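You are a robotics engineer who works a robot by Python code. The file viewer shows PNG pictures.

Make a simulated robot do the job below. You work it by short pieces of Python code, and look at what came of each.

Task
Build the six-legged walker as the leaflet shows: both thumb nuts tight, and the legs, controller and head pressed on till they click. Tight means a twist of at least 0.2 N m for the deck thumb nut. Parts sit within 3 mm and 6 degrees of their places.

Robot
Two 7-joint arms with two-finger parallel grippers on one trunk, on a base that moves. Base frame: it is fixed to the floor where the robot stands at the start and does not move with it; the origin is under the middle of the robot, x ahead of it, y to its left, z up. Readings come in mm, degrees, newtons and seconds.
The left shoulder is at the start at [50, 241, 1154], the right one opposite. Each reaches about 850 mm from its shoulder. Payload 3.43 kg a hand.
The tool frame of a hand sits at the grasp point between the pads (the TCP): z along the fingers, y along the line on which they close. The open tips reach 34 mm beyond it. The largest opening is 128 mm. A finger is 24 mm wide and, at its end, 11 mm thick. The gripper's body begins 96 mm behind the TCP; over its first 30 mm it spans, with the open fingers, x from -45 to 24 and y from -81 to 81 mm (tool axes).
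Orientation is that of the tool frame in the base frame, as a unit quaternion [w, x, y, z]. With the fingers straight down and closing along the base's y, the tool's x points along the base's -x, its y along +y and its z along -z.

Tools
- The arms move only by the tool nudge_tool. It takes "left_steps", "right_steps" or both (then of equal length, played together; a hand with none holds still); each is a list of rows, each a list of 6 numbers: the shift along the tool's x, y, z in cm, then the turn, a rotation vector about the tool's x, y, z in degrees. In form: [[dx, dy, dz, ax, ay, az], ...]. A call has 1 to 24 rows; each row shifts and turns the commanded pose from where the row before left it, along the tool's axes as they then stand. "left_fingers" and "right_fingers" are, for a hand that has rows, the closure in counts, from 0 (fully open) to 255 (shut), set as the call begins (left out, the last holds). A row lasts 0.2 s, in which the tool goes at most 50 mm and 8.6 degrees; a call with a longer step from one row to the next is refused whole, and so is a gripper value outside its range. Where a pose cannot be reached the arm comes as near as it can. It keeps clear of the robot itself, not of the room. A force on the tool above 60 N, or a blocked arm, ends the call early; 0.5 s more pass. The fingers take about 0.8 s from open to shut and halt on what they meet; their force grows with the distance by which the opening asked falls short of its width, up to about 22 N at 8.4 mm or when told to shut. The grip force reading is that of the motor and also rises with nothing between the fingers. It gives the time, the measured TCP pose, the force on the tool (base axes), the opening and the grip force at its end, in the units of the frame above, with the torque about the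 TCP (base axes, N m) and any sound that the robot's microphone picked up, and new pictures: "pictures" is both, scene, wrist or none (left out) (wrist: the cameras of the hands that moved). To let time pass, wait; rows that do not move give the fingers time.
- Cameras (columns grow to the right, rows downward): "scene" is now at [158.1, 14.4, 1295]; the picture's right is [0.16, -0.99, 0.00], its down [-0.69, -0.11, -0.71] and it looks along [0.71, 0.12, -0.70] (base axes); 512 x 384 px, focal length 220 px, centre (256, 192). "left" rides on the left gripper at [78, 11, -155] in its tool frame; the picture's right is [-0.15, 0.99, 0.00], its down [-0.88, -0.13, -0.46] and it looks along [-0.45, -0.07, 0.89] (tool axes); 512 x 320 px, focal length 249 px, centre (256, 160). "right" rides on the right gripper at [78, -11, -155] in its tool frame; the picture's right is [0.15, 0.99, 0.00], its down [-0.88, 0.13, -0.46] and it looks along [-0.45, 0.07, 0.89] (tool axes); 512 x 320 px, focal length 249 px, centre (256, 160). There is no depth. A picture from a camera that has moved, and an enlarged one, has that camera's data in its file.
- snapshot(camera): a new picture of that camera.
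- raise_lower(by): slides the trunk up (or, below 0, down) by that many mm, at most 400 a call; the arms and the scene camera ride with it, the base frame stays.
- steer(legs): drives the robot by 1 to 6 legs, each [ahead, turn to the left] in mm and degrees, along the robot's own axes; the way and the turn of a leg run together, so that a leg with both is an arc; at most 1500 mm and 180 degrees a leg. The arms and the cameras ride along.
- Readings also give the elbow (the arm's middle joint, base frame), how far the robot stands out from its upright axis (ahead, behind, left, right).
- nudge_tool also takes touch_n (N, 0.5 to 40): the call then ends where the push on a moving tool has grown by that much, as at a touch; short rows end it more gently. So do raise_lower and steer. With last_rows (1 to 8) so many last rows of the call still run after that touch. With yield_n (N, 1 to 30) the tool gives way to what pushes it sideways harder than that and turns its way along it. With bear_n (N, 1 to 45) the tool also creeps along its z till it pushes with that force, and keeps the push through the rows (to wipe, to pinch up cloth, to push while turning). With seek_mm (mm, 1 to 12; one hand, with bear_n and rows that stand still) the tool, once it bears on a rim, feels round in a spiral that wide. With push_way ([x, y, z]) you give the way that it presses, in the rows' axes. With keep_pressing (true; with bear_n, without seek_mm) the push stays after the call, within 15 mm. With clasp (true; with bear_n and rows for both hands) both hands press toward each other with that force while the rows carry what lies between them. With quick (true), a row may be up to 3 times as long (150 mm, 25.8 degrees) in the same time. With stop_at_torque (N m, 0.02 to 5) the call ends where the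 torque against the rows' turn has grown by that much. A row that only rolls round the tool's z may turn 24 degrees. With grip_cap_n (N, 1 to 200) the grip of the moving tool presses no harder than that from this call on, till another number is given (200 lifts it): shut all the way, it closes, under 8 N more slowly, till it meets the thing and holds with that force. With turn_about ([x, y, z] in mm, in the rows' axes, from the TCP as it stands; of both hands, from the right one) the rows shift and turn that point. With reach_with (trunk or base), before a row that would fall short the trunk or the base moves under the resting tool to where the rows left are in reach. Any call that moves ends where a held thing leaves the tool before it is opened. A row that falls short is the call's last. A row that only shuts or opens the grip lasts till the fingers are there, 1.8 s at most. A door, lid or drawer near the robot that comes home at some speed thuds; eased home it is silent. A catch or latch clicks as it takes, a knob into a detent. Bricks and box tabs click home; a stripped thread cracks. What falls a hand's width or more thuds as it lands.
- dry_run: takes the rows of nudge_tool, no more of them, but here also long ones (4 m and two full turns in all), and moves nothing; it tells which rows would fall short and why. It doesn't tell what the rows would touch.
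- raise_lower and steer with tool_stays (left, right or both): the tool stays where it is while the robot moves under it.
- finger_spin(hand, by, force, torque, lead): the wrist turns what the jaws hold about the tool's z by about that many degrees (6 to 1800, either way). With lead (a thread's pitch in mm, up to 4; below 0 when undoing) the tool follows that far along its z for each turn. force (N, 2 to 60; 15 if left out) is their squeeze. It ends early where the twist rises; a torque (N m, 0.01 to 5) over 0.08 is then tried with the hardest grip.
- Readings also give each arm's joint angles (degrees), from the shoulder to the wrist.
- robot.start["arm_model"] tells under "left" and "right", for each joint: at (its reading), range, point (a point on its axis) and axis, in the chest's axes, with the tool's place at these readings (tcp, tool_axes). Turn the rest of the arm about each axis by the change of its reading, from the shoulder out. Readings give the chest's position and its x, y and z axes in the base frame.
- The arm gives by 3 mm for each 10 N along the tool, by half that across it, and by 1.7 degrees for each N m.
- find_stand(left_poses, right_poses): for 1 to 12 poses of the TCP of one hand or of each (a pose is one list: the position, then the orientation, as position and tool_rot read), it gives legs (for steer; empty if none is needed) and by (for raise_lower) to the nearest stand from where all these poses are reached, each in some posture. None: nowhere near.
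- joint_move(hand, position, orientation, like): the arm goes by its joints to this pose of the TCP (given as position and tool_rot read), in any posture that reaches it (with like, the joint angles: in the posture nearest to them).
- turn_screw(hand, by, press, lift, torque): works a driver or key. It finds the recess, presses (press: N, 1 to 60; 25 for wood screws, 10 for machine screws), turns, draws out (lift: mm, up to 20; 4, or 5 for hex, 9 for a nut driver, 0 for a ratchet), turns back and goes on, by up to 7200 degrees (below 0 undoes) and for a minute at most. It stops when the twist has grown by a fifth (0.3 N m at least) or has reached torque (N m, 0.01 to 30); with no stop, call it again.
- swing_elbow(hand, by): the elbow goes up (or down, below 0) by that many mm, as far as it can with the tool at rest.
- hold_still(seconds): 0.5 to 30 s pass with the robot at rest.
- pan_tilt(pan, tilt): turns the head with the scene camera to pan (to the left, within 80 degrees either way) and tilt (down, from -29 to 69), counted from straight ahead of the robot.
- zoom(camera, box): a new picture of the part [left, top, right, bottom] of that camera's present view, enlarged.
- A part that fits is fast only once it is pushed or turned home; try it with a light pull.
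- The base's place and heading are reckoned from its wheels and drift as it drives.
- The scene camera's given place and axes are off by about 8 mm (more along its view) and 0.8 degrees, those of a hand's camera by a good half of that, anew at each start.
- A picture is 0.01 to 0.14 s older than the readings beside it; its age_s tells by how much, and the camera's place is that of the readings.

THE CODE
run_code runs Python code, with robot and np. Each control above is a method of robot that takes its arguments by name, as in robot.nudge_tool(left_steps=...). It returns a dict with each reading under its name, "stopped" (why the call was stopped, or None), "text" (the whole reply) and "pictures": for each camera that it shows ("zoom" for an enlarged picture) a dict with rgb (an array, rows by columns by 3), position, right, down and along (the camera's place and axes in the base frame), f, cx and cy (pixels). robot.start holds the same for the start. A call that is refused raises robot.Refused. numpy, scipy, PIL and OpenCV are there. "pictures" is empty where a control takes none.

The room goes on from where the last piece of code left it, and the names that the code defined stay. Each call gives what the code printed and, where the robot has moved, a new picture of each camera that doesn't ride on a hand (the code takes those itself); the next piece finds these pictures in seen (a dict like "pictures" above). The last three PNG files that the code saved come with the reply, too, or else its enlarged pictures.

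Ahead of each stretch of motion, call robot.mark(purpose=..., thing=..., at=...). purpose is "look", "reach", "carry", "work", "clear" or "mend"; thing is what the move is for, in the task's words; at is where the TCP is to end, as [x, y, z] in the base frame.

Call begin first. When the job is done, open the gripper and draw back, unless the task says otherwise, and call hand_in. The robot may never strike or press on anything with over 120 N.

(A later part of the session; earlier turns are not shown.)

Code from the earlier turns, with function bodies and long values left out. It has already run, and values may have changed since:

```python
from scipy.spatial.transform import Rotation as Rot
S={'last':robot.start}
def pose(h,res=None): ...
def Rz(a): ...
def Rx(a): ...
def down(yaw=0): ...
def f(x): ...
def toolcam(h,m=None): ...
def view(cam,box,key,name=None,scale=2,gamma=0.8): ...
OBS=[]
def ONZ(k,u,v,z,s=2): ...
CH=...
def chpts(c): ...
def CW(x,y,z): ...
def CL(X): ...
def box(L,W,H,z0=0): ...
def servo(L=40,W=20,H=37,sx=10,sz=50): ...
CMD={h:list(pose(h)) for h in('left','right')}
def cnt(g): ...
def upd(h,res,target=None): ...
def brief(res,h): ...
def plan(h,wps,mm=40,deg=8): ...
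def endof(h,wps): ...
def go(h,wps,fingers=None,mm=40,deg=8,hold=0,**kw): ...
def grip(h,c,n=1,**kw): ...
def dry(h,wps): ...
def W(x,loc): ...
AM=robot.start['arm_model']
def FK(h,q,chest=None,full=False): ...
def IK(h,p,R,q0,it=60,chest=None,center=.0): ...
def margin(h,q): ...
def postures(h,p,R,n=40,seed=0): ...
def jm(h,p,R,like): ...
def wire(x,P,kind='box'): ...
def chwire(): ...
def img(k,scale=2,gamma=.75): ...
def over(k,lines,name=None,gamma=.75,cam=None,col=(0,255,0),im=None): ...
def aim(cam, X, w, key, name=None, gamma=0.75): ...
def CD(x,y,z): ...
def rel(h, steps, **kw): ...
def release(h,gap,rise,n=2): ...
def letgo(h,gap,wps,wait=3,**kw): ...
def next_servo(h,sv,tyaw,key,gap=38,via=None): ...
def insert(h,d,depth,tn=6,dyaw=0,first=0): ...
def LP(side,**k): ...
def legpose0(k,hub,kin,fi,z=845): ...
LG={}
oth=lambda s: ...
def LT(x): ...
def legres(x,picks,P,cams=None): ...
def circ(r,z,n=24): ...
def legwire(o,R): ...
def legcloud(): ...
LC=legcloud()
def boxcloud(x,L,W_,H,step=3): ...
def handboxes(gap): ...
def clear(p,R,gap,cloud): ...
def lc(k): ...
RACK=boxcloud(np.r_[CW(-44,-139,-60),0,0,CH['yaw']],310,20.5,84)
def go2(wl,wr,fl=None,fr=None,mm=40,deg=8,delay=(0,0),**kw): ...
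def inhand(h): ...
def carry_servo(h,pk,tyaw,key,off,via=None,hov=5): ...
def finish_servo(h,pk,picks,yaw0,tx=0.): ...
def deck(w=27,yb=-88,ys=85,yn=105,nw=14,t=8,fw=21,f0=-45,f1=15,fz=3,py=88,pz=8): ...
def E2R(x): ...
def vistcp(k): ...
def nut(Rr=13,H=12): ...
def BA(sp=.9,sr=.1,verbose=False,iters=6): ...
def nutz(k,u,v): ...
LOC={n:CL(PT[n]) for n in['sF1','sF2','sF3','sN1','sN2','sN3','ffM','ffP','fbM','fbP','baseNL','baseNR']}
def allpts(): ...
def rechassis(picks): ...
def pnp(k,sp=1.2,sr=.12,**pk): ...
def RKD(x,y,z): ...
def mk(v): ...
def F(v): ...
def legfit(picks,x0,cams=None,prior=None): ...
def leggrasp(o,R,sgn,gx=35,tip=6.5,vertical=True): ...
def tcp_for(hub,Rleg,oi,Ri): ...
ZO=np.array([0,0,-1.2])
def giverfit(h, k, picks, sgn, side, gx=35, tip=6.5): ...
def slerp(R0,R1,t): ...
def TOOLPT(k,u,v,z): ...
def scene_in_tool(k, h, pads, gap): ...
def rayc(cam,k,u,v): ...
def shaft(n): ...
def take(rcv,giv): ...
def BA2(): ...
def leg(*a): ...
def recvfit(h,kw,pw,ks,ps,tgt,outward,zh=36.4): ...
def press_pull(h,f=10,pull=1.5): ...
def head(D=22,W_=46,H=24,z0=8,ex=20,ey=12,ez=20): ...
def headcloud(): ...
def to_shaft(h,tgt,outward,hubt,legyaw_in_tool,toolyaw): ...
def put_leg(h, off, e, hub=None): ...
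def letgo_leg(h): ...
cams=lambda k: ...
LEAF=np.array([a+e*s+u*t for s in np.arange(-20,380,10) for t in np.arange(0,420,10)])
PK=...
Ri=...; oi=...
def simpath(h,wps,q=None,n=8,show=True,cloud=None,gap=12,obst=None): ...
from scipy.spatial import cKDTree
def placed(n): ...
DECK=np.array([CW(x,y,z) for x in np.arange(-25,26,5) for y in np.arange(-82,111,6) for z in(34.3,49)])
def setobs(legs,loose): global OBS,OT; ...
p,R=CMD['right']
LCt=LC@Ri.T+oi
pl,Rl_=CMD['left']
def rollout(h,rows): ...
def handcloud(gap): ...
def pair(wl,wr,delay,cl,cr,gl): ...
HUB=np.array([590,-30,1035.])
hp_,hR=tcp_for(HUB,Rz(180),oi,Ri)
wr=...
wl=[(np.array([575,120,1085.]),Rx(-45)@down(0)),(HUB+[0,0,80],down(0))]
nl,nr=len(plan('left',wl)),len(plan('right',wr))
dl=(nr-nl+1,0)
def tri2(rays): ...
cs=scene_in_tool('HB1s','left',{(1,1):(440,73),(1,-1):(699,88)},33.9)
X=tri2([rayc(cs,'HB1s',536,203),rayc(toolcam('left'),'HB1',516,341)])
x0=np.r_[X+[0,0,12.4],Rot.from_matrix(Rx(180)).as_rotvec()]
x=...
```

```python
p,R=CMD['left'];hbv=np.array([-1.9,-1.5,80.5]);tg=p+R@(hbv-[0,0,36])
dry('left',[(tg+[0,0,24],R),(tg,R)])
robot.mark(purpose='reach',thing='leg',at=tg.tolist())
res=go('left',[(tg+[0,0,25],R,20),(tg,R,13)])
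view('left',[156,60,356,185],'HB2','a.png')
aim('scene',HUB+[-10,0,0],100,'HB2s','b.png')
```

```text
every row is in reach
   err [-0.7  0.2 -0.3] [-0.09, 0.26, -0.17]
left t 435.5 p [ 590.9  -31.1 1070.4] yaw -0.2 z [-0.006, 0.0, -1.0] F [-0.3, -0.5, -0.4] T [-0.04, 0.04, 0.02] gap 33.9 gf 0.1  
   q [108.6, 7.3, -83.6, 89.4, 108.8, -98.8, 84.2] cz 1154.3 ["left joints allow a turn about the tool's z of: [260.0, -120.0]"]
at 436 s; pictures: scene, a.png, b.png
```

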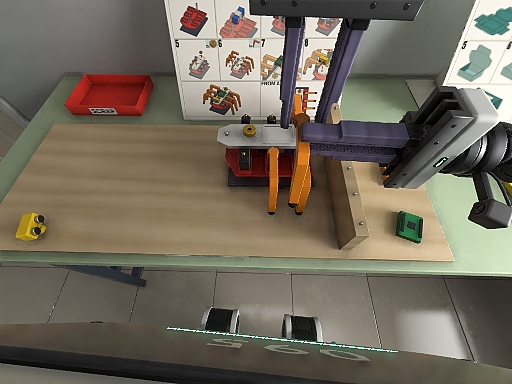

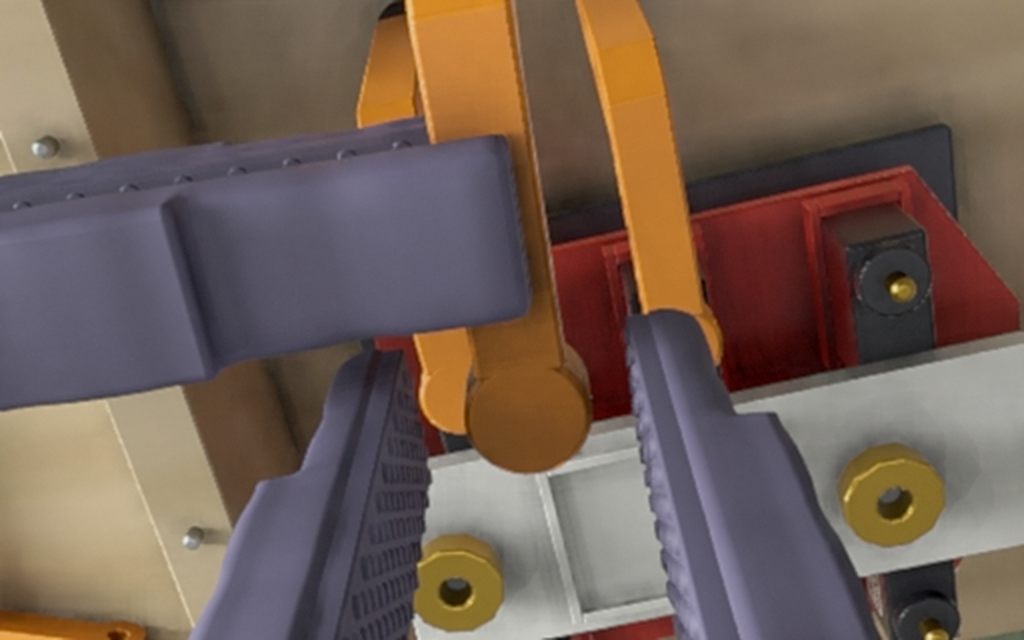

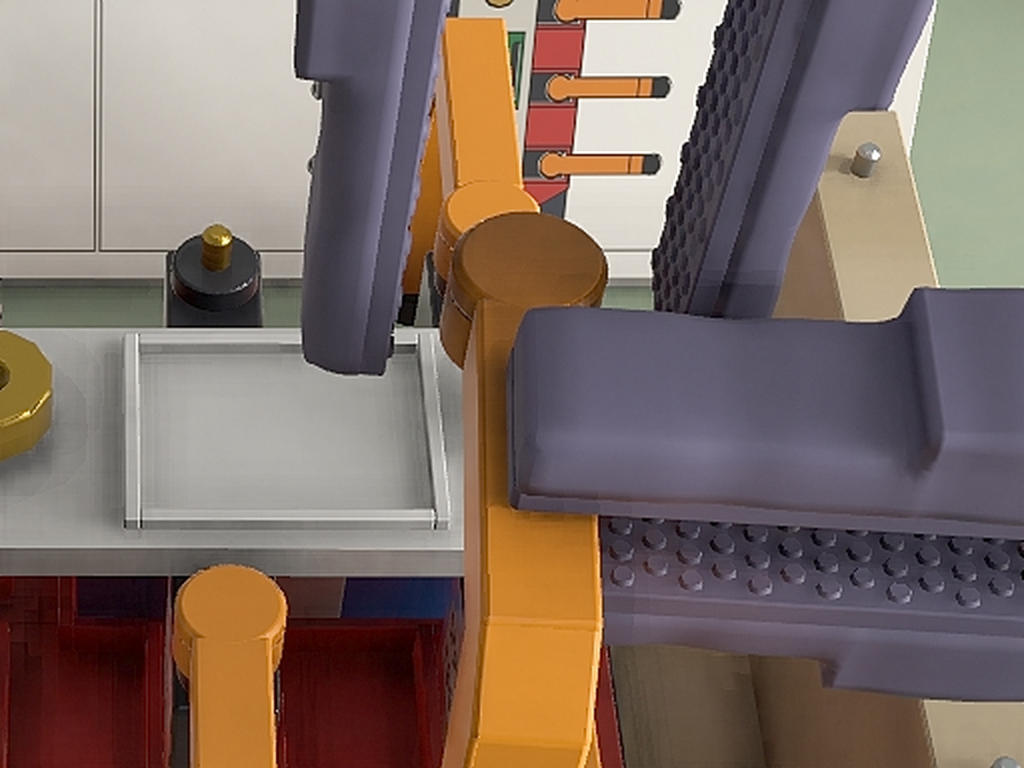

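```python
cs=scene_in_tool('HB2s','left',{(1,1):(379,375)},33.9)
X=tri2([rayc(cs,'HB2s',530,261),rayc(toolcam('left'),'HB2',528,419)]);print(TOOLPT('HB2',528,419,23.6))
if abs(X[1])<1.5 and abs(X[0])<2.5 and 21<X[2]<26:
    robot.mark(purpose='reach',thing='leg',at=CMD['left'][0].tolist())
    res=take('left','right')
    view('left',[156,30,356,155],'HB3','a.png')
    aim('scene',HUB+[-20,0,0],110,'HB3s','b.png')
```

```text
scene shift [-0.1 -1.1 -0.2] [1.0, -0.0]
pt [ 1.4  0.1 23. ] [0.4 0.4]
[ 1.   0.4 23.6]
left t 436.3 p [ 590.8  -30.9 1070.5] yaw -0.2 z [-0.006, 0.002, -1.0] F [-0.6, 1.2, 0.2] T [0.06, -0.05, 0.01] gap 19.4 gf 22.2  
   q [108.6, 7.3, -83.6, 89.4, 108.7, -98.8, 84.2] cz 1154.3 ["left joints allow a turn about the tool's z of: [260.0, -120.0]"]
right t 437.1 p [ 557.   -61.1 1041.3] yaw -76.0 z [0.003, 1.0, -0.001] F [-1.0, 0.7, -0.4] T [-0.01, -0.03, 0.01] gap 25.8 gf 0.1  
   q [29.8, 61.8, -42.6, 122.2, -31.4, 42.0, -171.8] cz 1154.3 ["right joints allow a turn about the tool's z of: [360.0, -30.0]"]
at 437 s; pictures: scene, a.png, b.png
```

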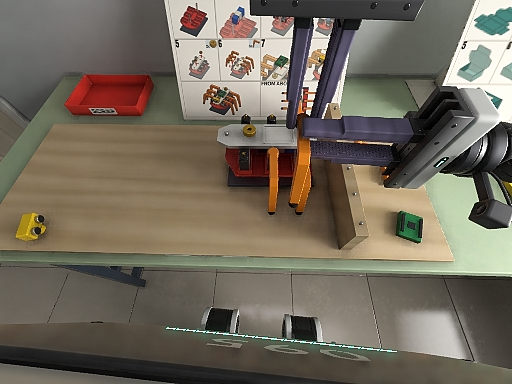

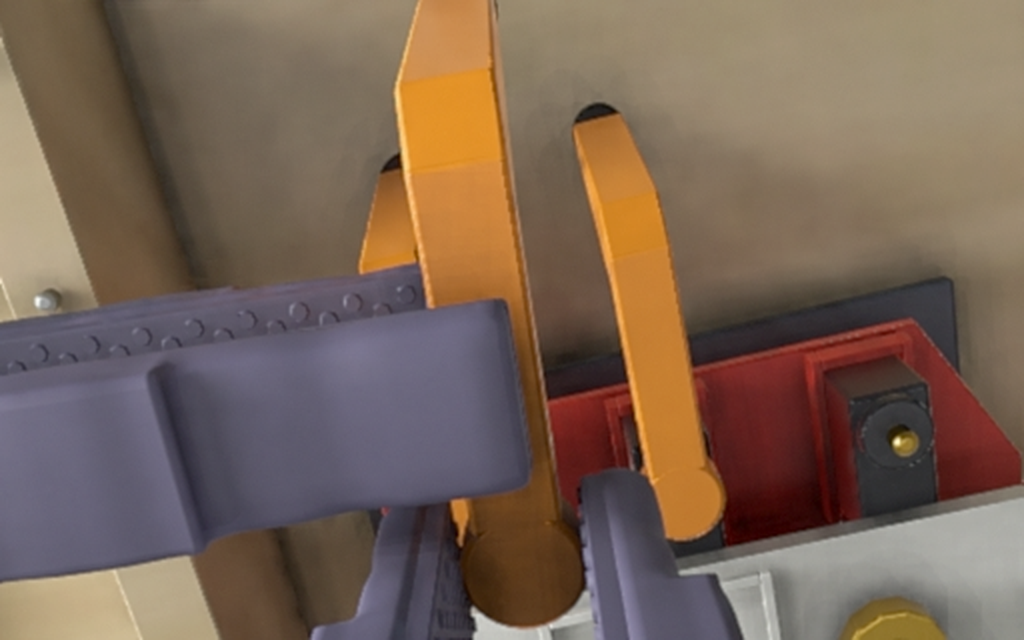

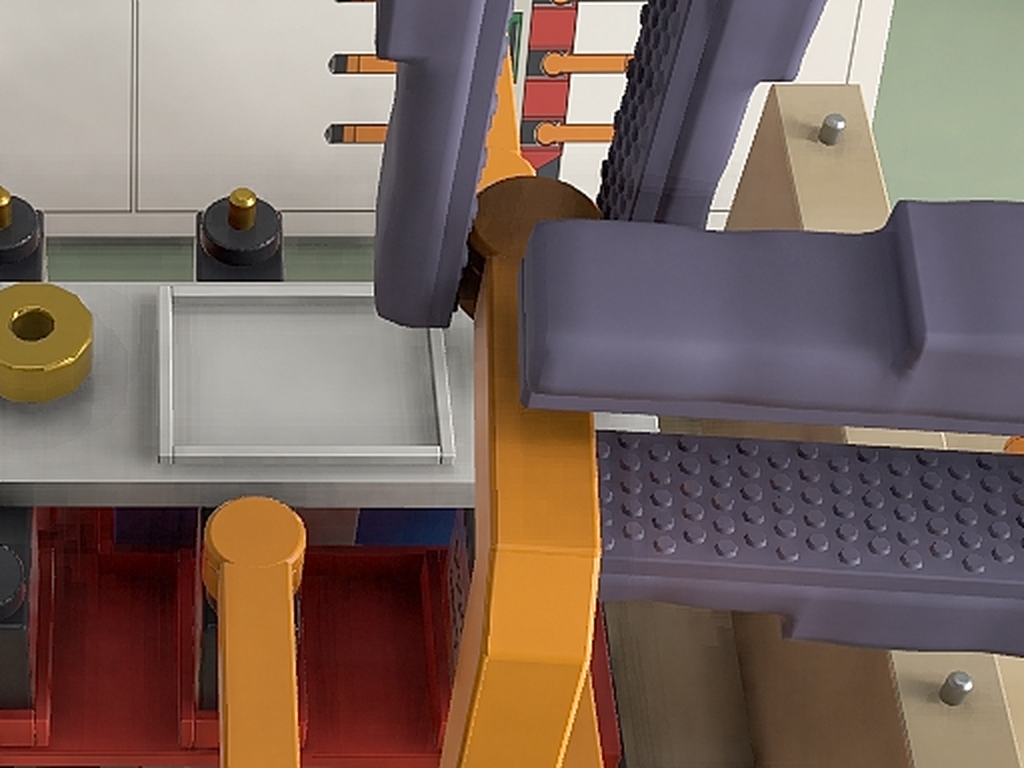

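```python
cs=scene_in_tool('HB3s','left',{(1,1):(446,327)},19.4)
x=legfit({'HB3':dict(hc=(523,573),ko1L=(406,176),ko1R=(504,161),ko2L=(398,88),ko2R=(491,68)),'HB3s':dict(ko1R=(494,547),ko1L=(599,553),ko2R=(486,657),ko2L=(587,664))},np.r_[1,0,35.5,Rot.from_matrix(Rx(180)).as_rotvec()],cams=lambda k:cs if k=='HB3s' else toolcam('left'),prior=(np.array([2,2,1.]),np.array([2,2,5.])))
oi,Ri=LT(x);ee=Rot.from_matrix(Rx(180).T@Ri).as_euler('xyz',degrees=True);print(ee)
tR=down(CH['yaw']-ee[2]);tp=shaft('N1')+[0,0,9]-tR@oi+ZO;print(tp,tR@Ri[:,0])
e1=ONZ('RS1',712,113,833);e2=ONZ('RS1',978,768,833);print('edge',e1,e2)
ed=(e2-e1)/np.linalg.norm(e2-e1);en=np.cross([0,0,1],ed);en*=np.sign(en[1])
BOARD=np.array([e1+ed*s+en*t for s in np.arange(0,200,2.) for t in np.arange(0,60,2.)]);TABLE=np.array([e1+ed*s-en*t-[0,0,12] for s in np.arange(0,200,2.) for t in np.arange(0,80,2.)])
o,Rl=LT(LG['A'])
for gx in(30,33):
  for tip in(2,3.5,5):
        g,Rg=leggrasp(o,Rl,-1,gx=gx,tip=tip,vertical=False);print(gx,tip,g,clear(g,Rg,22,lc('A')),clear(g,Rg,22,BOARD),clear(g,Rg,22,TABLE))
g,Rg=leggrasp(o,Rl,-1,gx=32,tip=3,vertical=False);hov=g-Rg[:,2]*55
pr,Rr=CMD['right'];pl,Rl_=CMD['left']
wr=[(pr+[0,-35,0],Rr,20),(np.array([610,-220,1030.]),Rx(55)@down(-20)),(hov-Rg[:,2]*45,Rg),(hov,Rg,25)]
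wl=[(pl+[0,30,0],Rl_),(tp+[0,0,70],tR),(tp,tR,25)]
setobs(['N3','N2','F3'],'AC');LCt=LC@Ri.T+oi
simpath('right',wr,obst=OBS,gap=28);simpath('left',wl,cloud=LCt,obst=OBS,gap=19);dry('right',wr+[(g,Rg)]);dry('left',wl)
```

```text
scene shift [ 0.  -0.7 -0.1] [1.0, 0.0]
leg [ 1.2 -0.2 35.9] [[1.0, -0.012, -0.0], [-0.012, -1.0, 0.01], [-0.0, -0.01, -1.0]] [0, 0, -3, 0, -3, -2, -5, 0, -2, 2, -3, 0, -2, 1, -5, -2, -1, -2, 0, 0, 1, -1, 0, 0]
[-0.6 -0.   0.7]
[619.6  58.4 975.7] [-1.  -0.1  0. ]
edge [ 815.8 -323.4  833. ] [ 594.2 -335.6  833. ]
30 2 [ 693.1 -353.3  864.8] 4.0 3.8 3.6
30 3.5 [ 693.  -352.7  863.4] 4.0 2.3 2.3
30 5 [ 693.  -352.2  862. ] 4.0 0.8 0.9
33 2 [ 695.2 -355.2  864.1] 3.8 3.8 2.8
33 3.5 [ 695.2 -354.6  862.6] 3.8 2.3 1.6
33 5 [ 695.2 -354.1  861.2] 3.8 0.8 0.2
right [8.0, 26.0, 3.0, 120.0, -66.0, 80.0, -144.0] err 0.0 elbow [308.0, -377.0, 881.0] margin 24 hand clr 45.8 load clr 1000000000.0
right [37.0, 64.0, -21.0, 106.0, -58.0, 84.0, -126.0] err 0.0 elbow [351.0, -517.0, 1053.0] margin 31 hand clr 76.8 load clr 1000000000.0
right [87.0, 64.0, -81.0, 75.0, -72.0, 93.0, -124.0] err 0.0 elbow [407.0, -510.0, 1149.0] margin 22 hand clr 85.3 load clr 1000000000.0
right [84.0, 63.0, -84.0, 78.0, -72.0, 86.0, -124.0] err 0.0 elbow [407.0, -510.0, 1139.0] margin 29 hand clr 45.9 load clr 1000000000.0
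left [116.0, 13.0, -92.0, 94.0, 115.0, -92.0, 81.0] err 0.0 elbow [527.0, 291.0, 1286.0] margin 23 hand clr 99.7 load clr 38.0
left [113.0, 23.0, -95.0, 98.0, 112.0, -91.0, 78.0] err 0.0 elbow [522.0, 342.0, 1267.0] margin 24 hand clr 71.0 load clr 26.4
left [104.0, 23.0, -96.0, 102.0, 103.0, -87.0, 81.0] err 0.0 elbow [535.0, 346.0, 1224.0] margin 28 hand clr 12.7 load clr 16.7
every row is in reach
every row is in reach
at 437 s; pictures: scene
```

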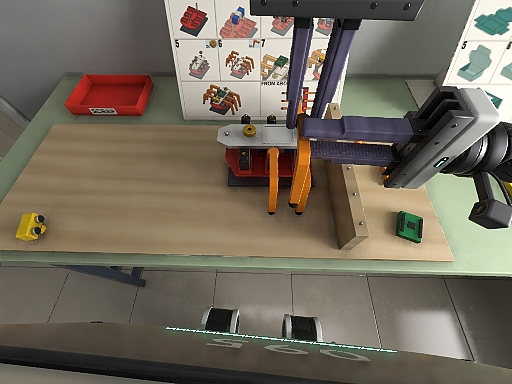

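```python
wr=[(pr+[0,-35,0],Rr,20),(np.array([610,-220,1030.]),Rx(55)@down(-20)),(hov-Rg[:,2]*45,Rg),(hov,Rg,25)]
wl=[(pl+[0,30,0],Rl_,15),(tp+[0,0,72],tR,25),(tp,tR,20)]
robot.mark(purpose='carry',thing='leg',at=tp.tolist())
res=go2(wl,wr,fr=cnt(22+4))
view('left',[96,20,416,220],'N1w','a.png')
aim('scene',shaft('N1')+[-15,-15,0],110,'N1s','b.png')
view('right',[106,40,406,227.5],'A1r','c.png')
```

```text
err [-0.3  1.  -0.7] [0.12, -0.11, 0.18]
left t 440.8 p [619.3  59.4 975. ] yaw 3.7 z [0.002, 0.002, -1.0] F [0.0, -0.4, -0.2] T [-0.01, 0.0, 0.01] gap 19.4 gf 21.4  
   q [99.2, 23.8, -90.0, 102.0, 98.9, -92.0, 81.8] cz 1151.4 ["left joints allow a turn about the tool's z of: [250.0, -90.0]", "right joints allow a turn about the tool's z of: [290.0, -50.0]"]
   err [1.1 0.4 1.1] [0.11, -0.03, 0.1]
right t 440.8 p [ 697.1 -373.1  915.9] yaw -45.0 z [-0.028, 0.353, -0.935] F [0.5, -0.5, -0.3] T [0.02, 0.02, 0.0] gap 25.8 gf 0.0  
   q [63.4, 60.0, -52.6, 78.1, -85.1, 97.0, -121.4] cz 1151.4 ["left joints allow a turn about the tool's z of: [250.0, -90.0]", "right joints allow a turn about the tool's z of: [290.0, -50.0]"]
at 441 s; pictures: scene, a.png, b.png, c.png
```

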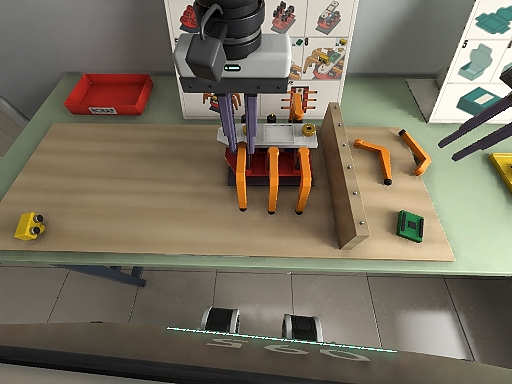

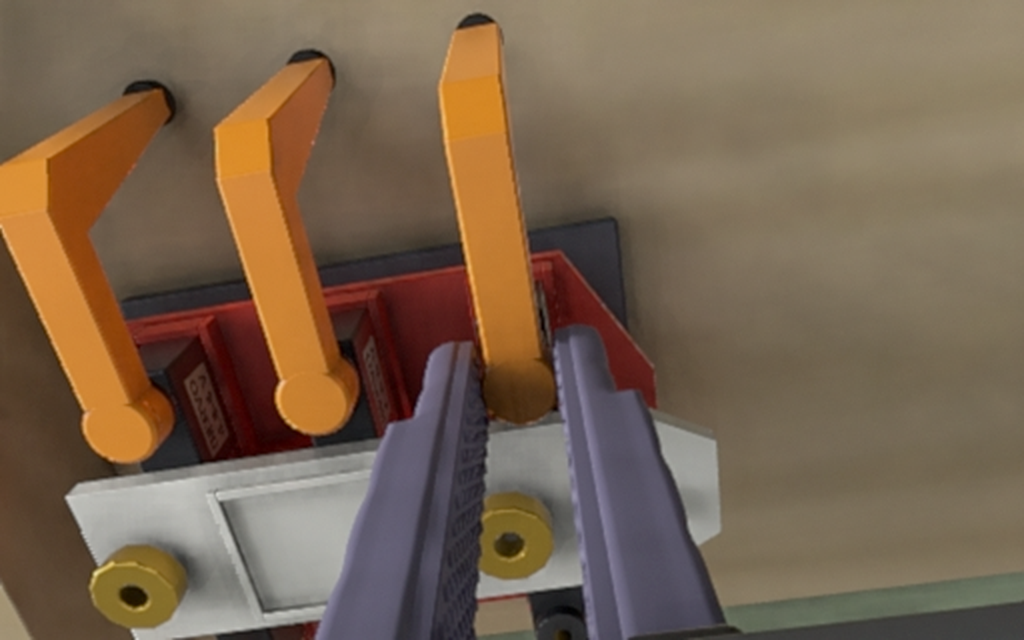

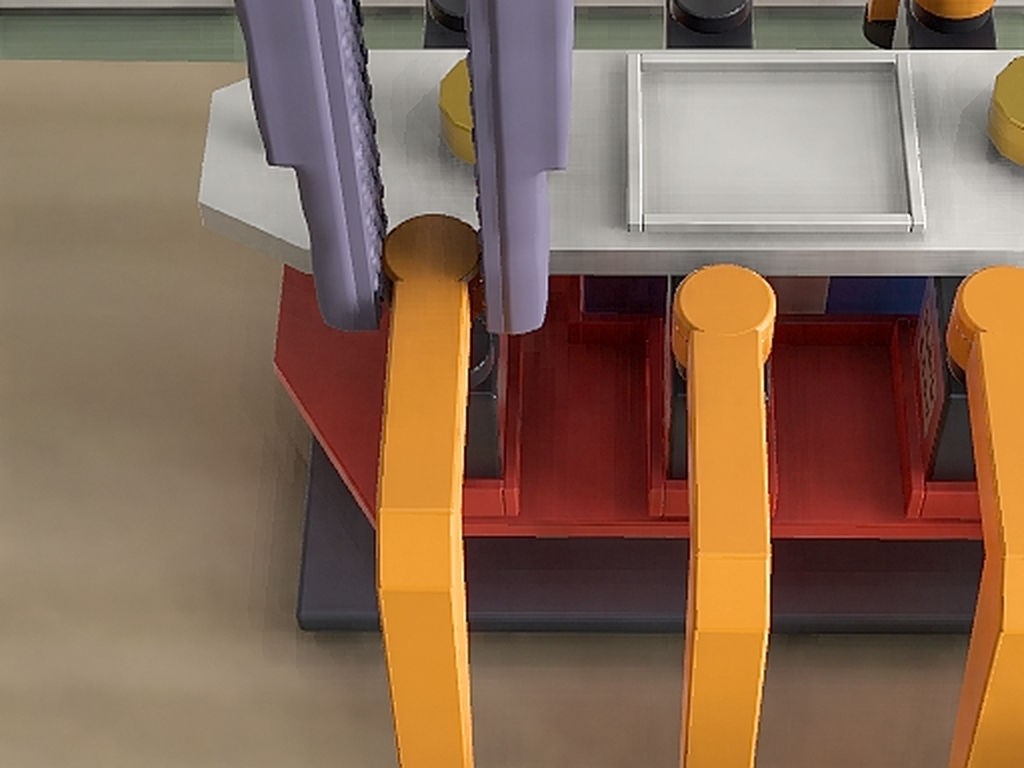

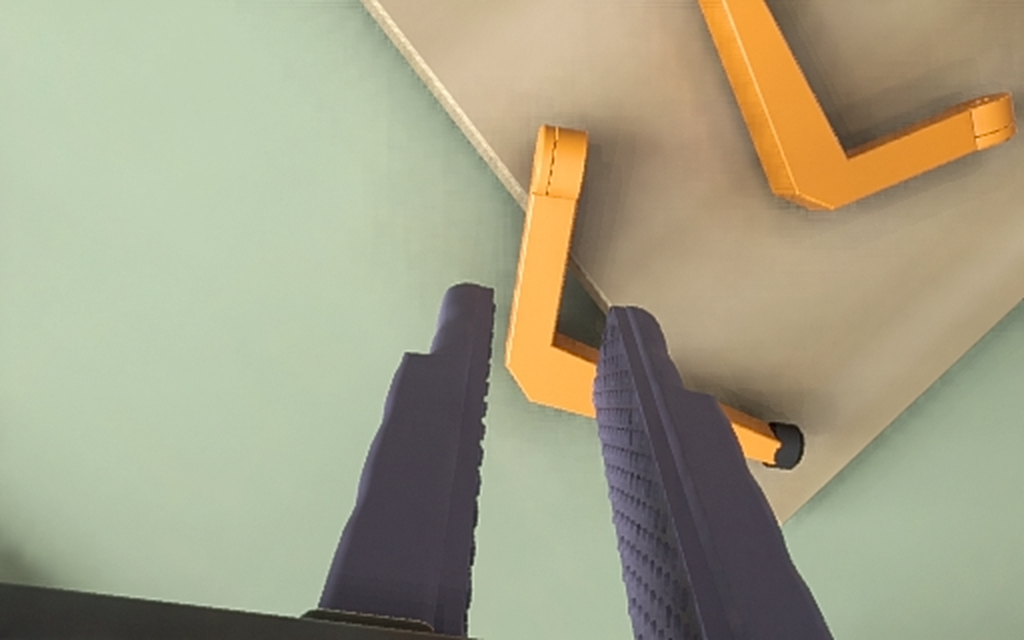

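```python
LOC['hN2']=np.array(LOC['sN2'])+[0,0,5.1]
pnp('N1w',n1=(509,545),n2=(133,597),fbM=(207,492),fbP=(258,622),hN3=(120,433),hN2=(312,404),pNL=(560,253))
pnp('N1s',ffP=(627,54),ffM=(628,230),fbP=(911,54),fbM=(927,231),hN2=(725,301))
off,e=recvfit('left','N1w',dict(ko1L=(447,141),ko1R=(507,132),ko2L=(442,85),ko2R=(500,74),hc=(519,392)),'N1s',dict(hc=(433,251),ko1R=(382,510),ko1L=(461,512),ko2R=(382,589),ko2L=(458,591)),'N1',180,zh=35.9)
o=CW(*(LOC['sN1']+off));Rl=Rz(CH['yaw']+180)@Rot.from_euler('xyz',e,degrees=True).as_matrix()
sh=[circ(2.7,z)+shaft('N1') for z in(0,-7)]+[circ(8.5,-7.5)+shaft('N1')]+legwire(shaft('N2')-[0,0,7.2],Rz(CH['yaw']+180))+legwire(shaft('N3')-[0,0,7.2],Rz(CH['yaw']+180))
over('N1s',legwire(o,Rl)+sh,'a.png');over('N1w',legwire(o,Rl)+sh,'b.png')
print('kinematic',CL(pose('left')[0]+pose('left')[1]@oi-ZO)-LOC['sN1'])
```

```text
N1w dv [-0.13, -0.63, -0.53, -0.04, -0.0, -0.04] res [1, 0, 1, 0, -2, 1, -1, -1, 0, 0, 2, -2, -1, 2]
N1s dv [0.27, 0.12, -0.29, 0.01, 0.02, 0.01] res [1, 1, 0, -2, -1, 2, 0, -3, 0, 2]
leg [618.   59.1 939.7] [[-0.997, -0.073, -0.0], [0.073, -0.997, -0.008], [0.0, -0.008, 1.0]] [-3, 1, -2, 0, -4, 2, -2, 2, 0, -1, 1, 0, -2, 2, -5, 0, -2, 0, -2, -1, -1, 0, 1, -1, 0, 0]
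hub-shaft [-0.32, 1.07, 7.64] roll pitch yaw [-0.5  0.  -0. ] hub in tool [ 1.2 -0.3 35.4]
kinematic [-0.1  1.1  8.3]
at 441 s; pictures: a.png, b.png
```

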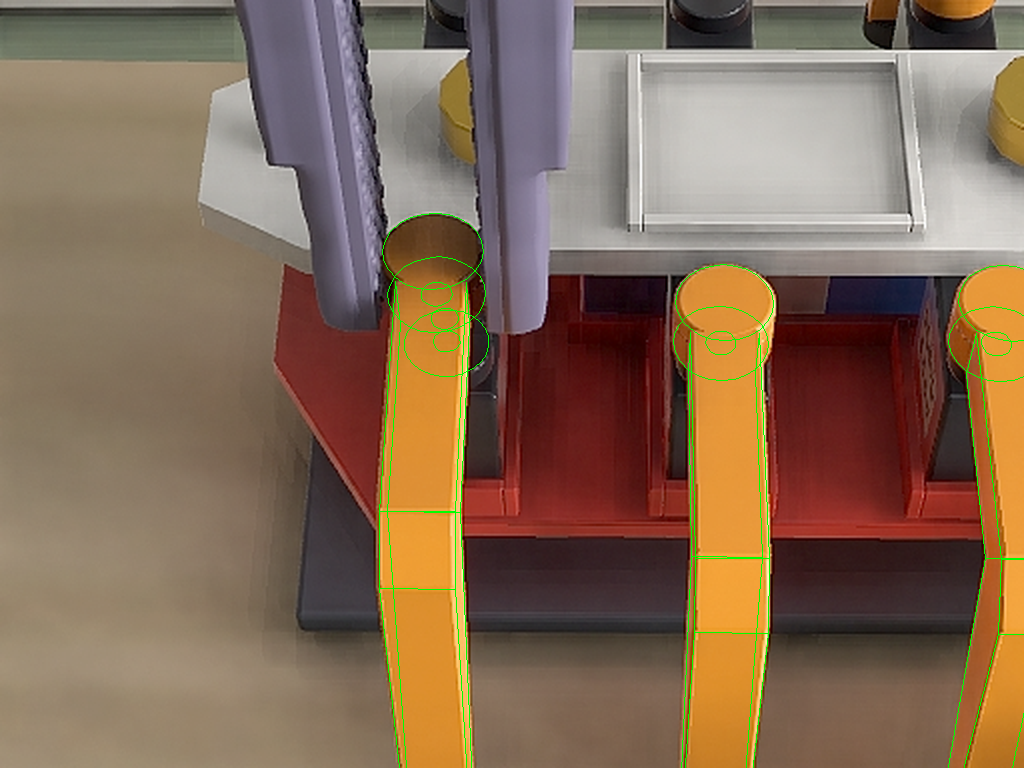

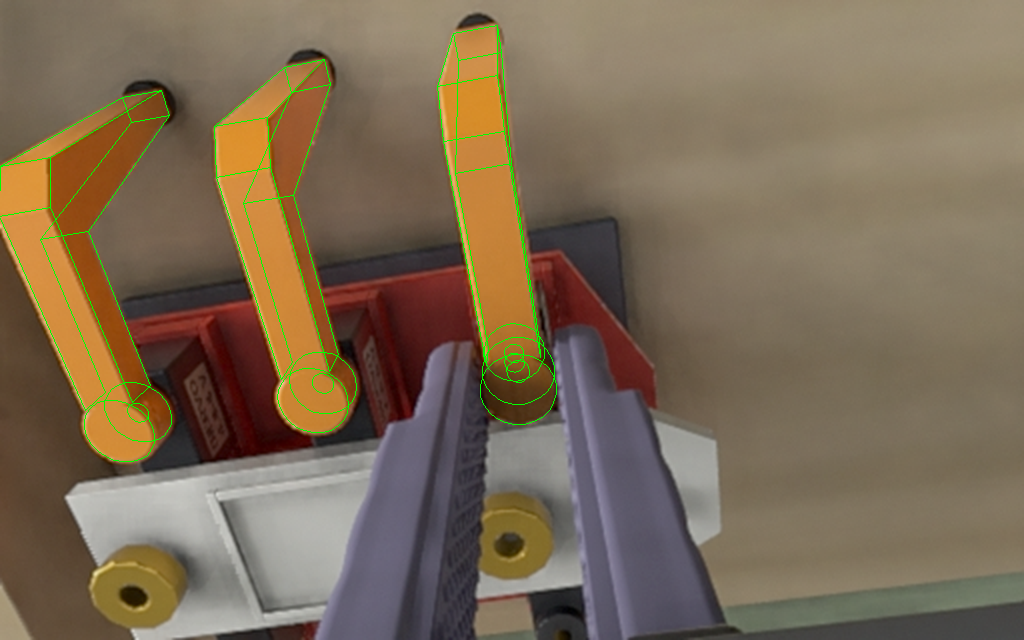

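```python
off[0]=-.2
res=put_leg('left',off,e)
aim('scene',shaft('N1')+[-15,-15,0],110,'N1s2','a.png')
over('N1s2',legwire(shaft('N1')-[0,0,7.2],Rz(CH['yaw']+180))+legwire(shaft('N2')-[0,0,7.2],Rz(CH['yaw']+180)),'a.png')
aim('scene',[715,-300,840],90,'A1s','b.png')
view('right',[206,50,346,137.5],'A1r2','c.png')
```

```text
left t 442.6 p [621.8  58.4 959.6] yaw 3.7 z [0.002, 0.0, -1.0] F [0.8, -0.3, 0.2] T [-0.03, -0.01, -0.01] gap 19.4 gf 22.2 STOP stopped in row 5 (left hand): the force on the tool changed by as much as was asked; the commanded pose now lies on the row's line, as far along as the tool got
   q [97.6, 23.6, -90.9, 102.2, 97.2, -90.8, 82.0] cz 1151.3 ["left joints allow a turn about the tool's z of: [250.0, -90.0]", 'heard: snap', "stopped in row 5 (left hand): the force on the tool changed by as much as was asked; the commanded pose now lies on the row's line, as far along as the tool got"]
moved [  2.3  -0.4 -15.9] local [-47.7  55.1  66.7]
at 443 s; pictures: scene, a.png, b.png, c.png
```

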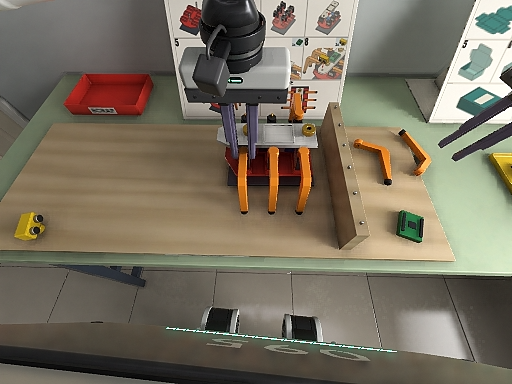

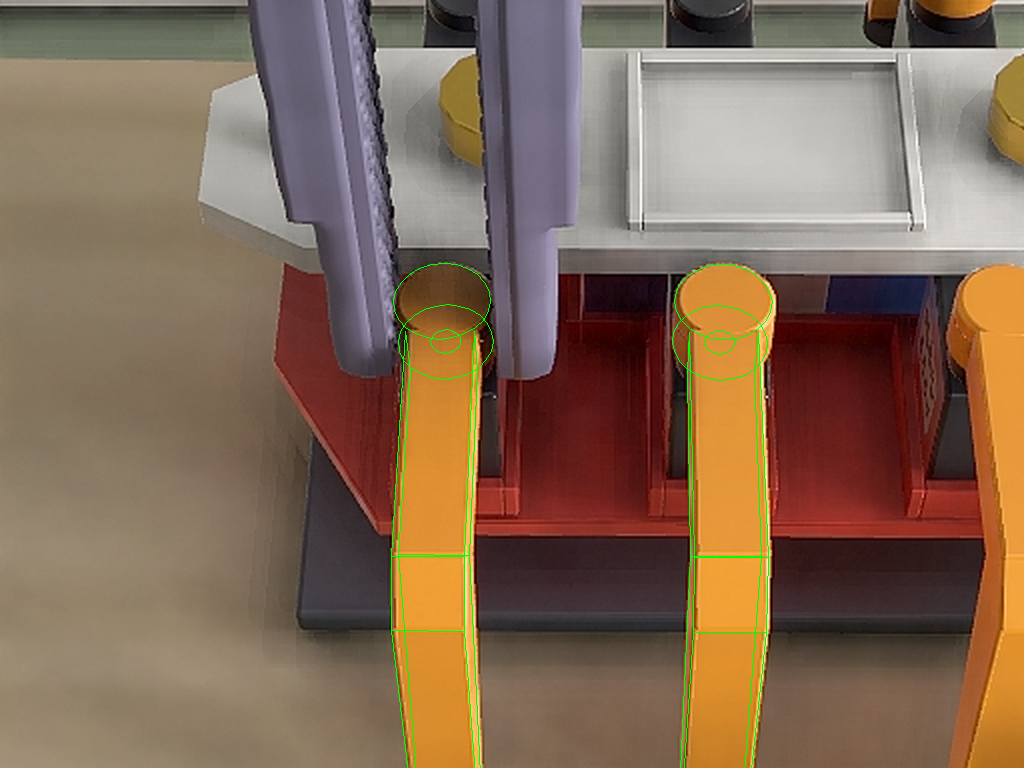

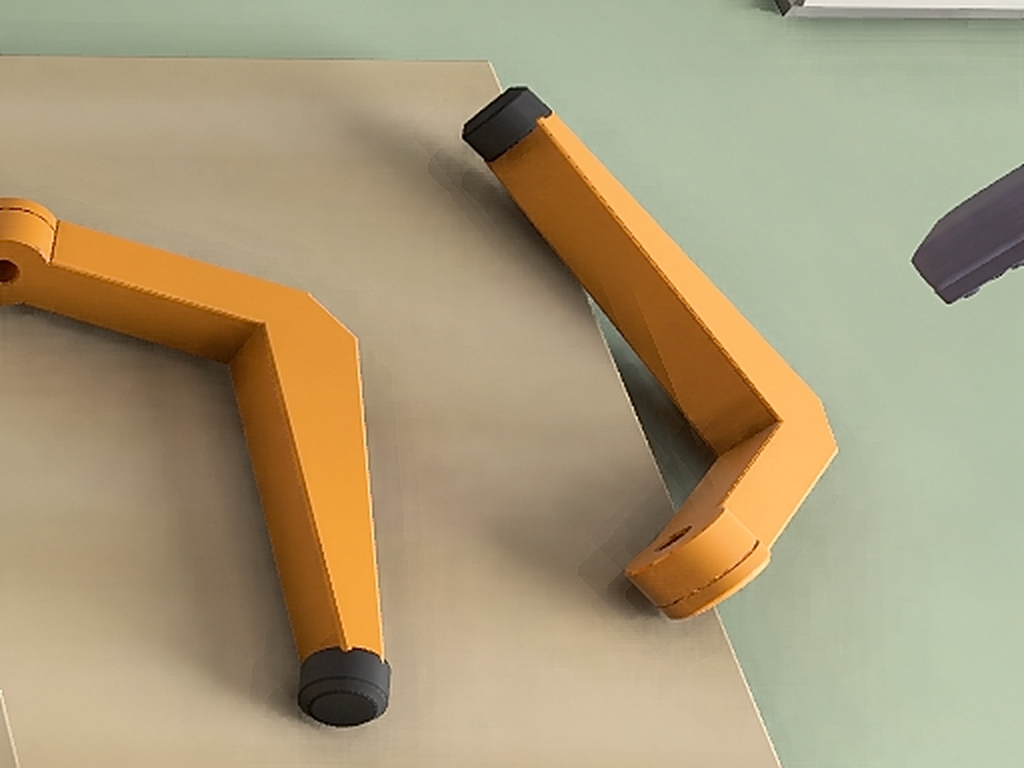

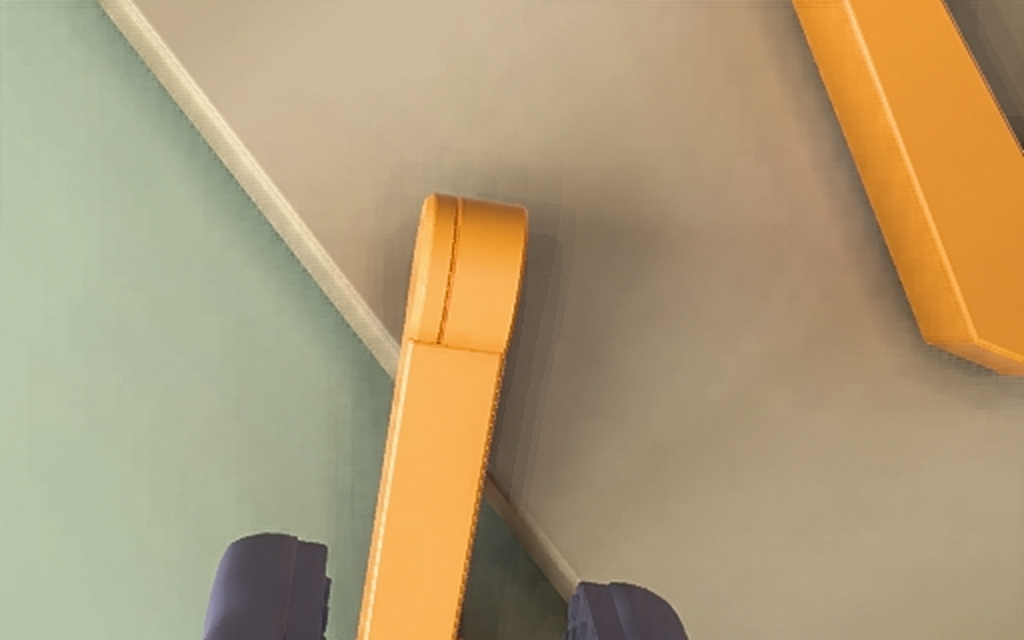

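```python
PK['A'].update({'A1r':LP('L',kin=(553,346),ko1=(508,365),ko2=(530,400),jl=(577,199),ju=(534,194),kinR=(556,333),fo=(768,463),fi=(773,436)),'A1s':LP('L',kin=(779,421),ko1=(837,452),ko2=(821,400),kinR=(718,456),hole=(674,539),jl=(722,508),ju=(770,547),fo=(554,114),fi=(538,122),fiR=(489,162))})
PK['C'].update({'A1r':LP('R',kin=(847,158),ko1=(831,208),ko2=(796,197),jl=(971,110),ju=(978,150)),'A1s':LP('R',kin=(265,323),ko1=(308,292),ko2=(357,337),kinL=(229,364),jl=(51,262),ju=(59,220),fi=(346,647),fo=(382,657))})
for k in 'AC':LG[k]=legfit(PK[k],LG[k]);print(k,'low',lc(k)[:,2].min())
print('edge',ONZ('A1r',375,0,833),ONZ('A1r',610,305,833),ONZ('A1s',489,61,833),ONZ('A1s',779,768,833))
for z in(819,821,823):print(z,ONZ('A1r2',98,0,z),ONZ('A1r2',136,0,833))
o,Rl=LT(LG['A'])
for gx in(30,32):
  for tip in(2,3.5):
        g,Rg=leggrasp(o,Rl,-1,gx=gx,tip=tip,vertical=False);print(gx,tip,g,clear(g,Rg,22,lc('A')),clear(g,Rg,22,BOARD),clear(g,Rg,22,TABLE))
over('A1r',legwire(*LT(LG['A']))+legwire(*LT(LG['C']))+[np.array([e1,e2])],'a.png')
```

```text
leg [ 674.2 -318.6  844.8] [[0.725, -0.637, -0.261], [0.028, -0.351, 0.936], [-0.688, -0.686, -0.237]] [5, 0, 3, 2, 2, 0, 3, 2, 3, 2, 2, -1, 3, 3, 1, 0, -1, 0, -3, -1, 2, 1, -2, -1, -4, -3, 1, 1, -1, -3, 5, -5, -6, 1, -3, 0, -3, 1, -2, 1, -1, 1, -2, 0, -7, -3, 1, 1, 3, 8, 1, 0, 0, -2, -3, 0, -1, 2, 0, -1, -4, -4, -4, 4, -3, -2, 2, 0, -4, 2]
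A low 819.7954886460113
leg [ 735.6 -198.8  842.2] [[-0.271, -0.961, -0.05], [0.007, 0.05, -0.999], [0.963, -0.27, -0.007]] [1, 0, 3, 0, 2, -1, -2, -1, 0, -1, -2, -3, 0, 0, -2, 0, 3, 3, -3, -4, 1, -4, -1, 1, -1, 1, 0, 1, -1, -4, -1, -1, -2, -2, -2, 1, 1, 1, 1, 1, 0, 1, -1, -1, -1, -1, -1, -1, 3, 2]
C low 831.4474002565341
edge [ 608.1 -336.7  833. ] [ 715.  -330.3  833. ] [ 816.2 -322.5  833. ] [ 630.1 -333.2  833. ]
819 [ 615.6 -336.   819. ] [ 619.3 -335.2  833. ]
821 [ 615.8 -336.5  821. ] [ 619.3 -335.2  833. ]
823 [ 615.9 -336.9  823. ] [ 619.3 -335.2  833. ]
30 2 [ 692.8 -353.   865.5] 4.0 4.3 4.3
30 3.5 [ 692.7 -352.5  864.1] 4.0 2.8 3.0
32 2 [ 694.2 -354.3  865. ] 3.9 4.3 3.8
32 3.5 [ 694.2 -353.8  863.6] 3.9 2.8 2.3
at 443 s; pictures: a.png
```

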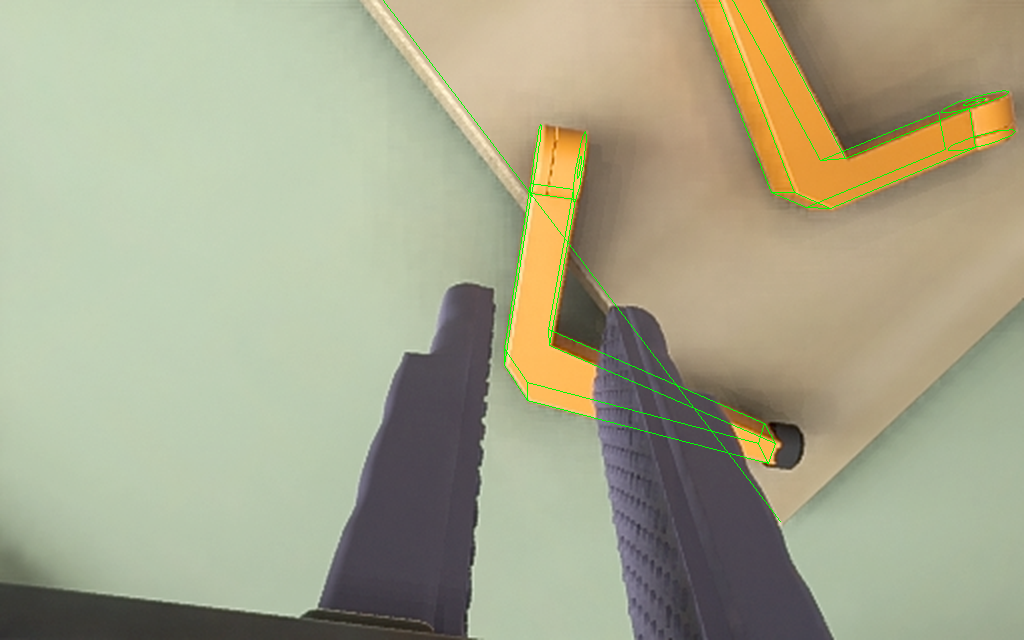

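```python
letgo_leg('left')
g,Rg=leggrasp(o,Rl,-1,gx=32,tip=3.0,vertical=False)
robot.mark(purpose='reach',thing='leg',at=(g+ZO).tolist())
res=go('right',[(g+ZO-Rg[:,2]*18,Rg,14),(g+ZO,Rg,6)],fingers=cnt(22),touch_n=4)
view('right',[156,40,356,165],'A2r','a.png')
aim('scene',g+Rg[:,2]*30,70,'A2s','b.png')
```

```text
left t 443.1 p [620.9  57.8 961.2] yaw 3.7 z [0.002, 0.0, -1.0] F [0.2, -0.6, -1.0] T [0.02, 0.02, -0.01] gap 34.0 gf 0.0  
   q [97.6, 23.6, -90.9, 102.4, 97.2, -90.7, 82.2] cz 1151.4 ["left joints allow a turn about the tool's z of: [250.0, -90.0]"]
   err [ 0.1 -0.8  1.7] [0.13, -0.07, 0.1]
right t 445.9 p [ 694.3 -354.8  864.5] yaw -45.0 z [-0.028, 0.353, -0.935] F [-0.4, -0.1, -0.3] T [-0.04, 0.01, -0.01] gap 21.7 gf 0.0  
   q [57.6, 58.9, -54.1, 79.8, -86.7, 89.9, -121.0] cz 1151.4 ["right joints allow a turn about the tool's z of: [290.0, -50.0]"]
at 446 s; pictures: scene, a.png, b.png
```

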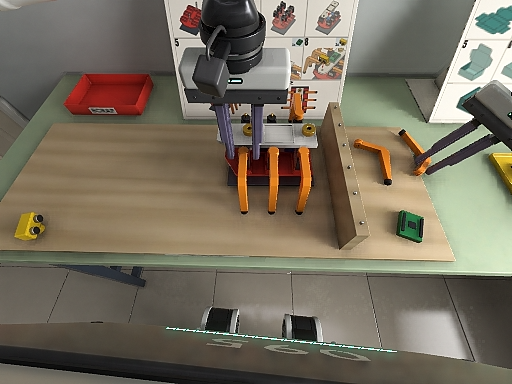

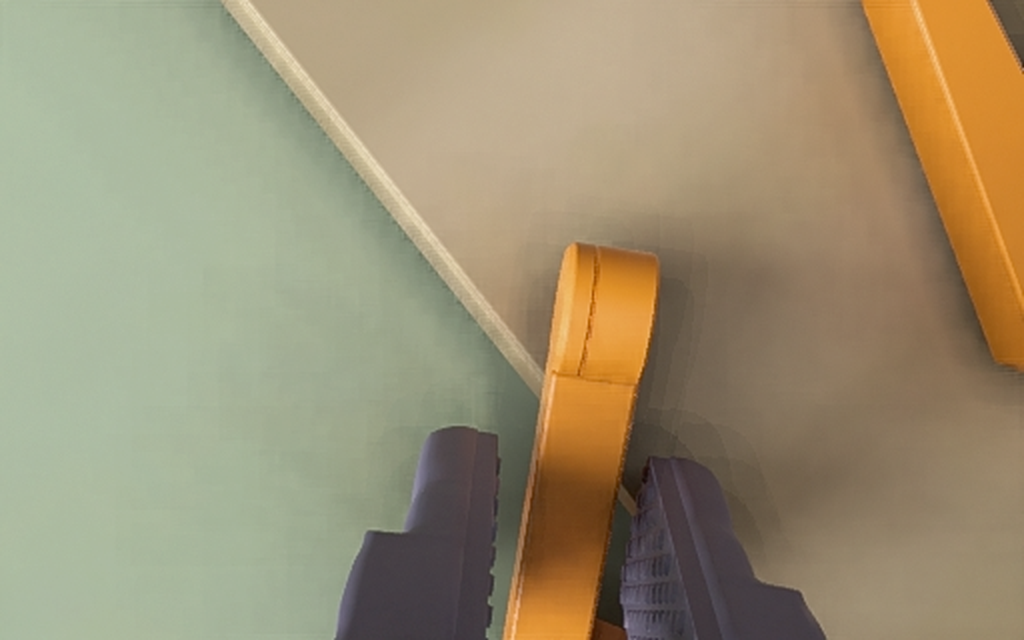

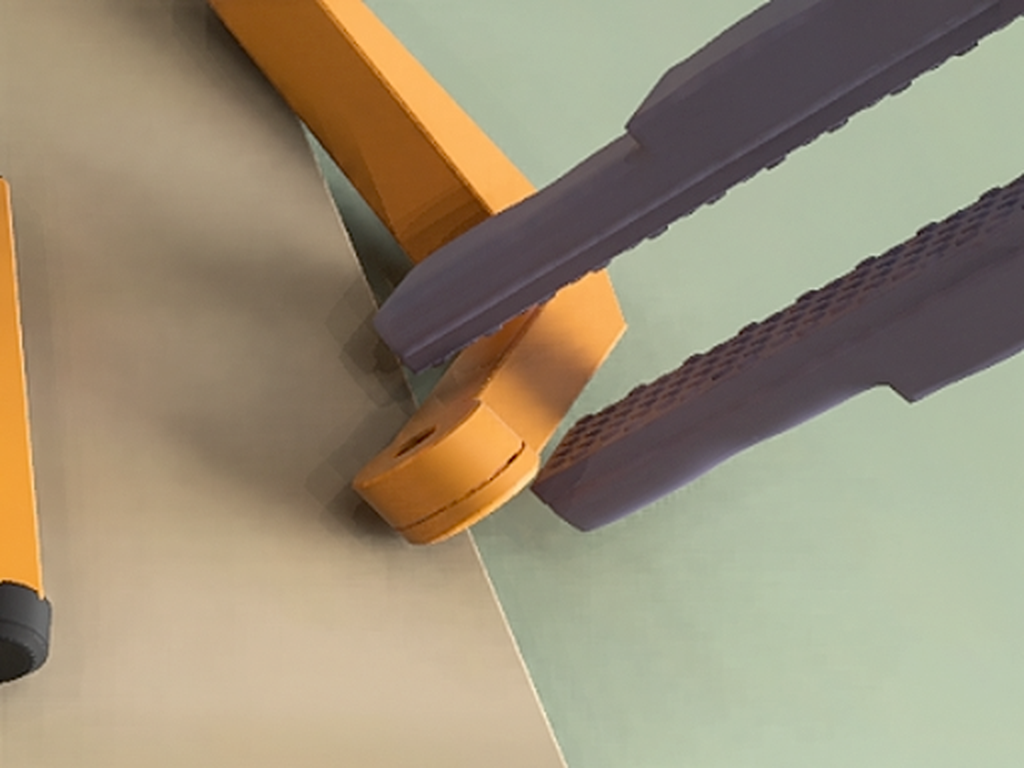

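```python
cs=scene_in_tool('A2s','right',{(1,1):(416,372),(1,-1):(531,488)},21.7)
x0=np.r_[(o-g)@Rg,Rot.from_matrix(Rg.T@Rl).as_rotvec()];print(x0)
x=legfit({'A2r':LP('L',jl=(637,385),ju=(553,373)),'A2s':LP('L',ko1=(626,325),jl=(479,399),ju=(539,450),hole=(415,442))},x0,cams=lambda k:cs if k=='A2s' else toolcam('right'),prior=(np.array([2,2,2.]),np.array([1,1,1.])))
oi,Ri=LT(x);fm=oi+Ri@[32,0,6.2];print('femur mid in tool',fm)
if 28<fm[2]<33.5:
    res=grip('right',255)
    view('right',[156,70,356,195],'A3r','a.png')
    aim('scene',g+Rg[:,2]*30+[20,10,0],90,'A3s','b.png')
```

```text
scene shift [-0.4  0.5 -0.2] [3.0, 4.0, -3.0, -5.0]
[32.   6.  31.   0.  -2.2  2.2]
leg [32.9  6.6 31. ] [[-1.0, 0.006, -0.001], [0.001, 0.008, -1.0], [-0.006, -1.0, -0.008]] [1, 0, -1, 0, 0, 0, -3, -3, -1, 7, 5, -1, 1, 1, 0, -1, 1, 0]
femur mid in tool [ 0.9  0.6 30.9]
right t 446.6 p [ 694.3 -354.6  864.7] yaw -45.0 z [-0.028, 0.353, -0.935] F [-0.6, -0.3, -0.7] T [0.0, -0.02, 0.03] gap 12.1 gf 22.2  
   q [57.6, 58.9, -54.1, 79.8, -86.7, 90.0, -120.9] cz 1151.4 ["right joints allow a turn about the tool's z of: [290.0, -50.0]"]
at 447 s; pictures: scene, a.png, b.png
```

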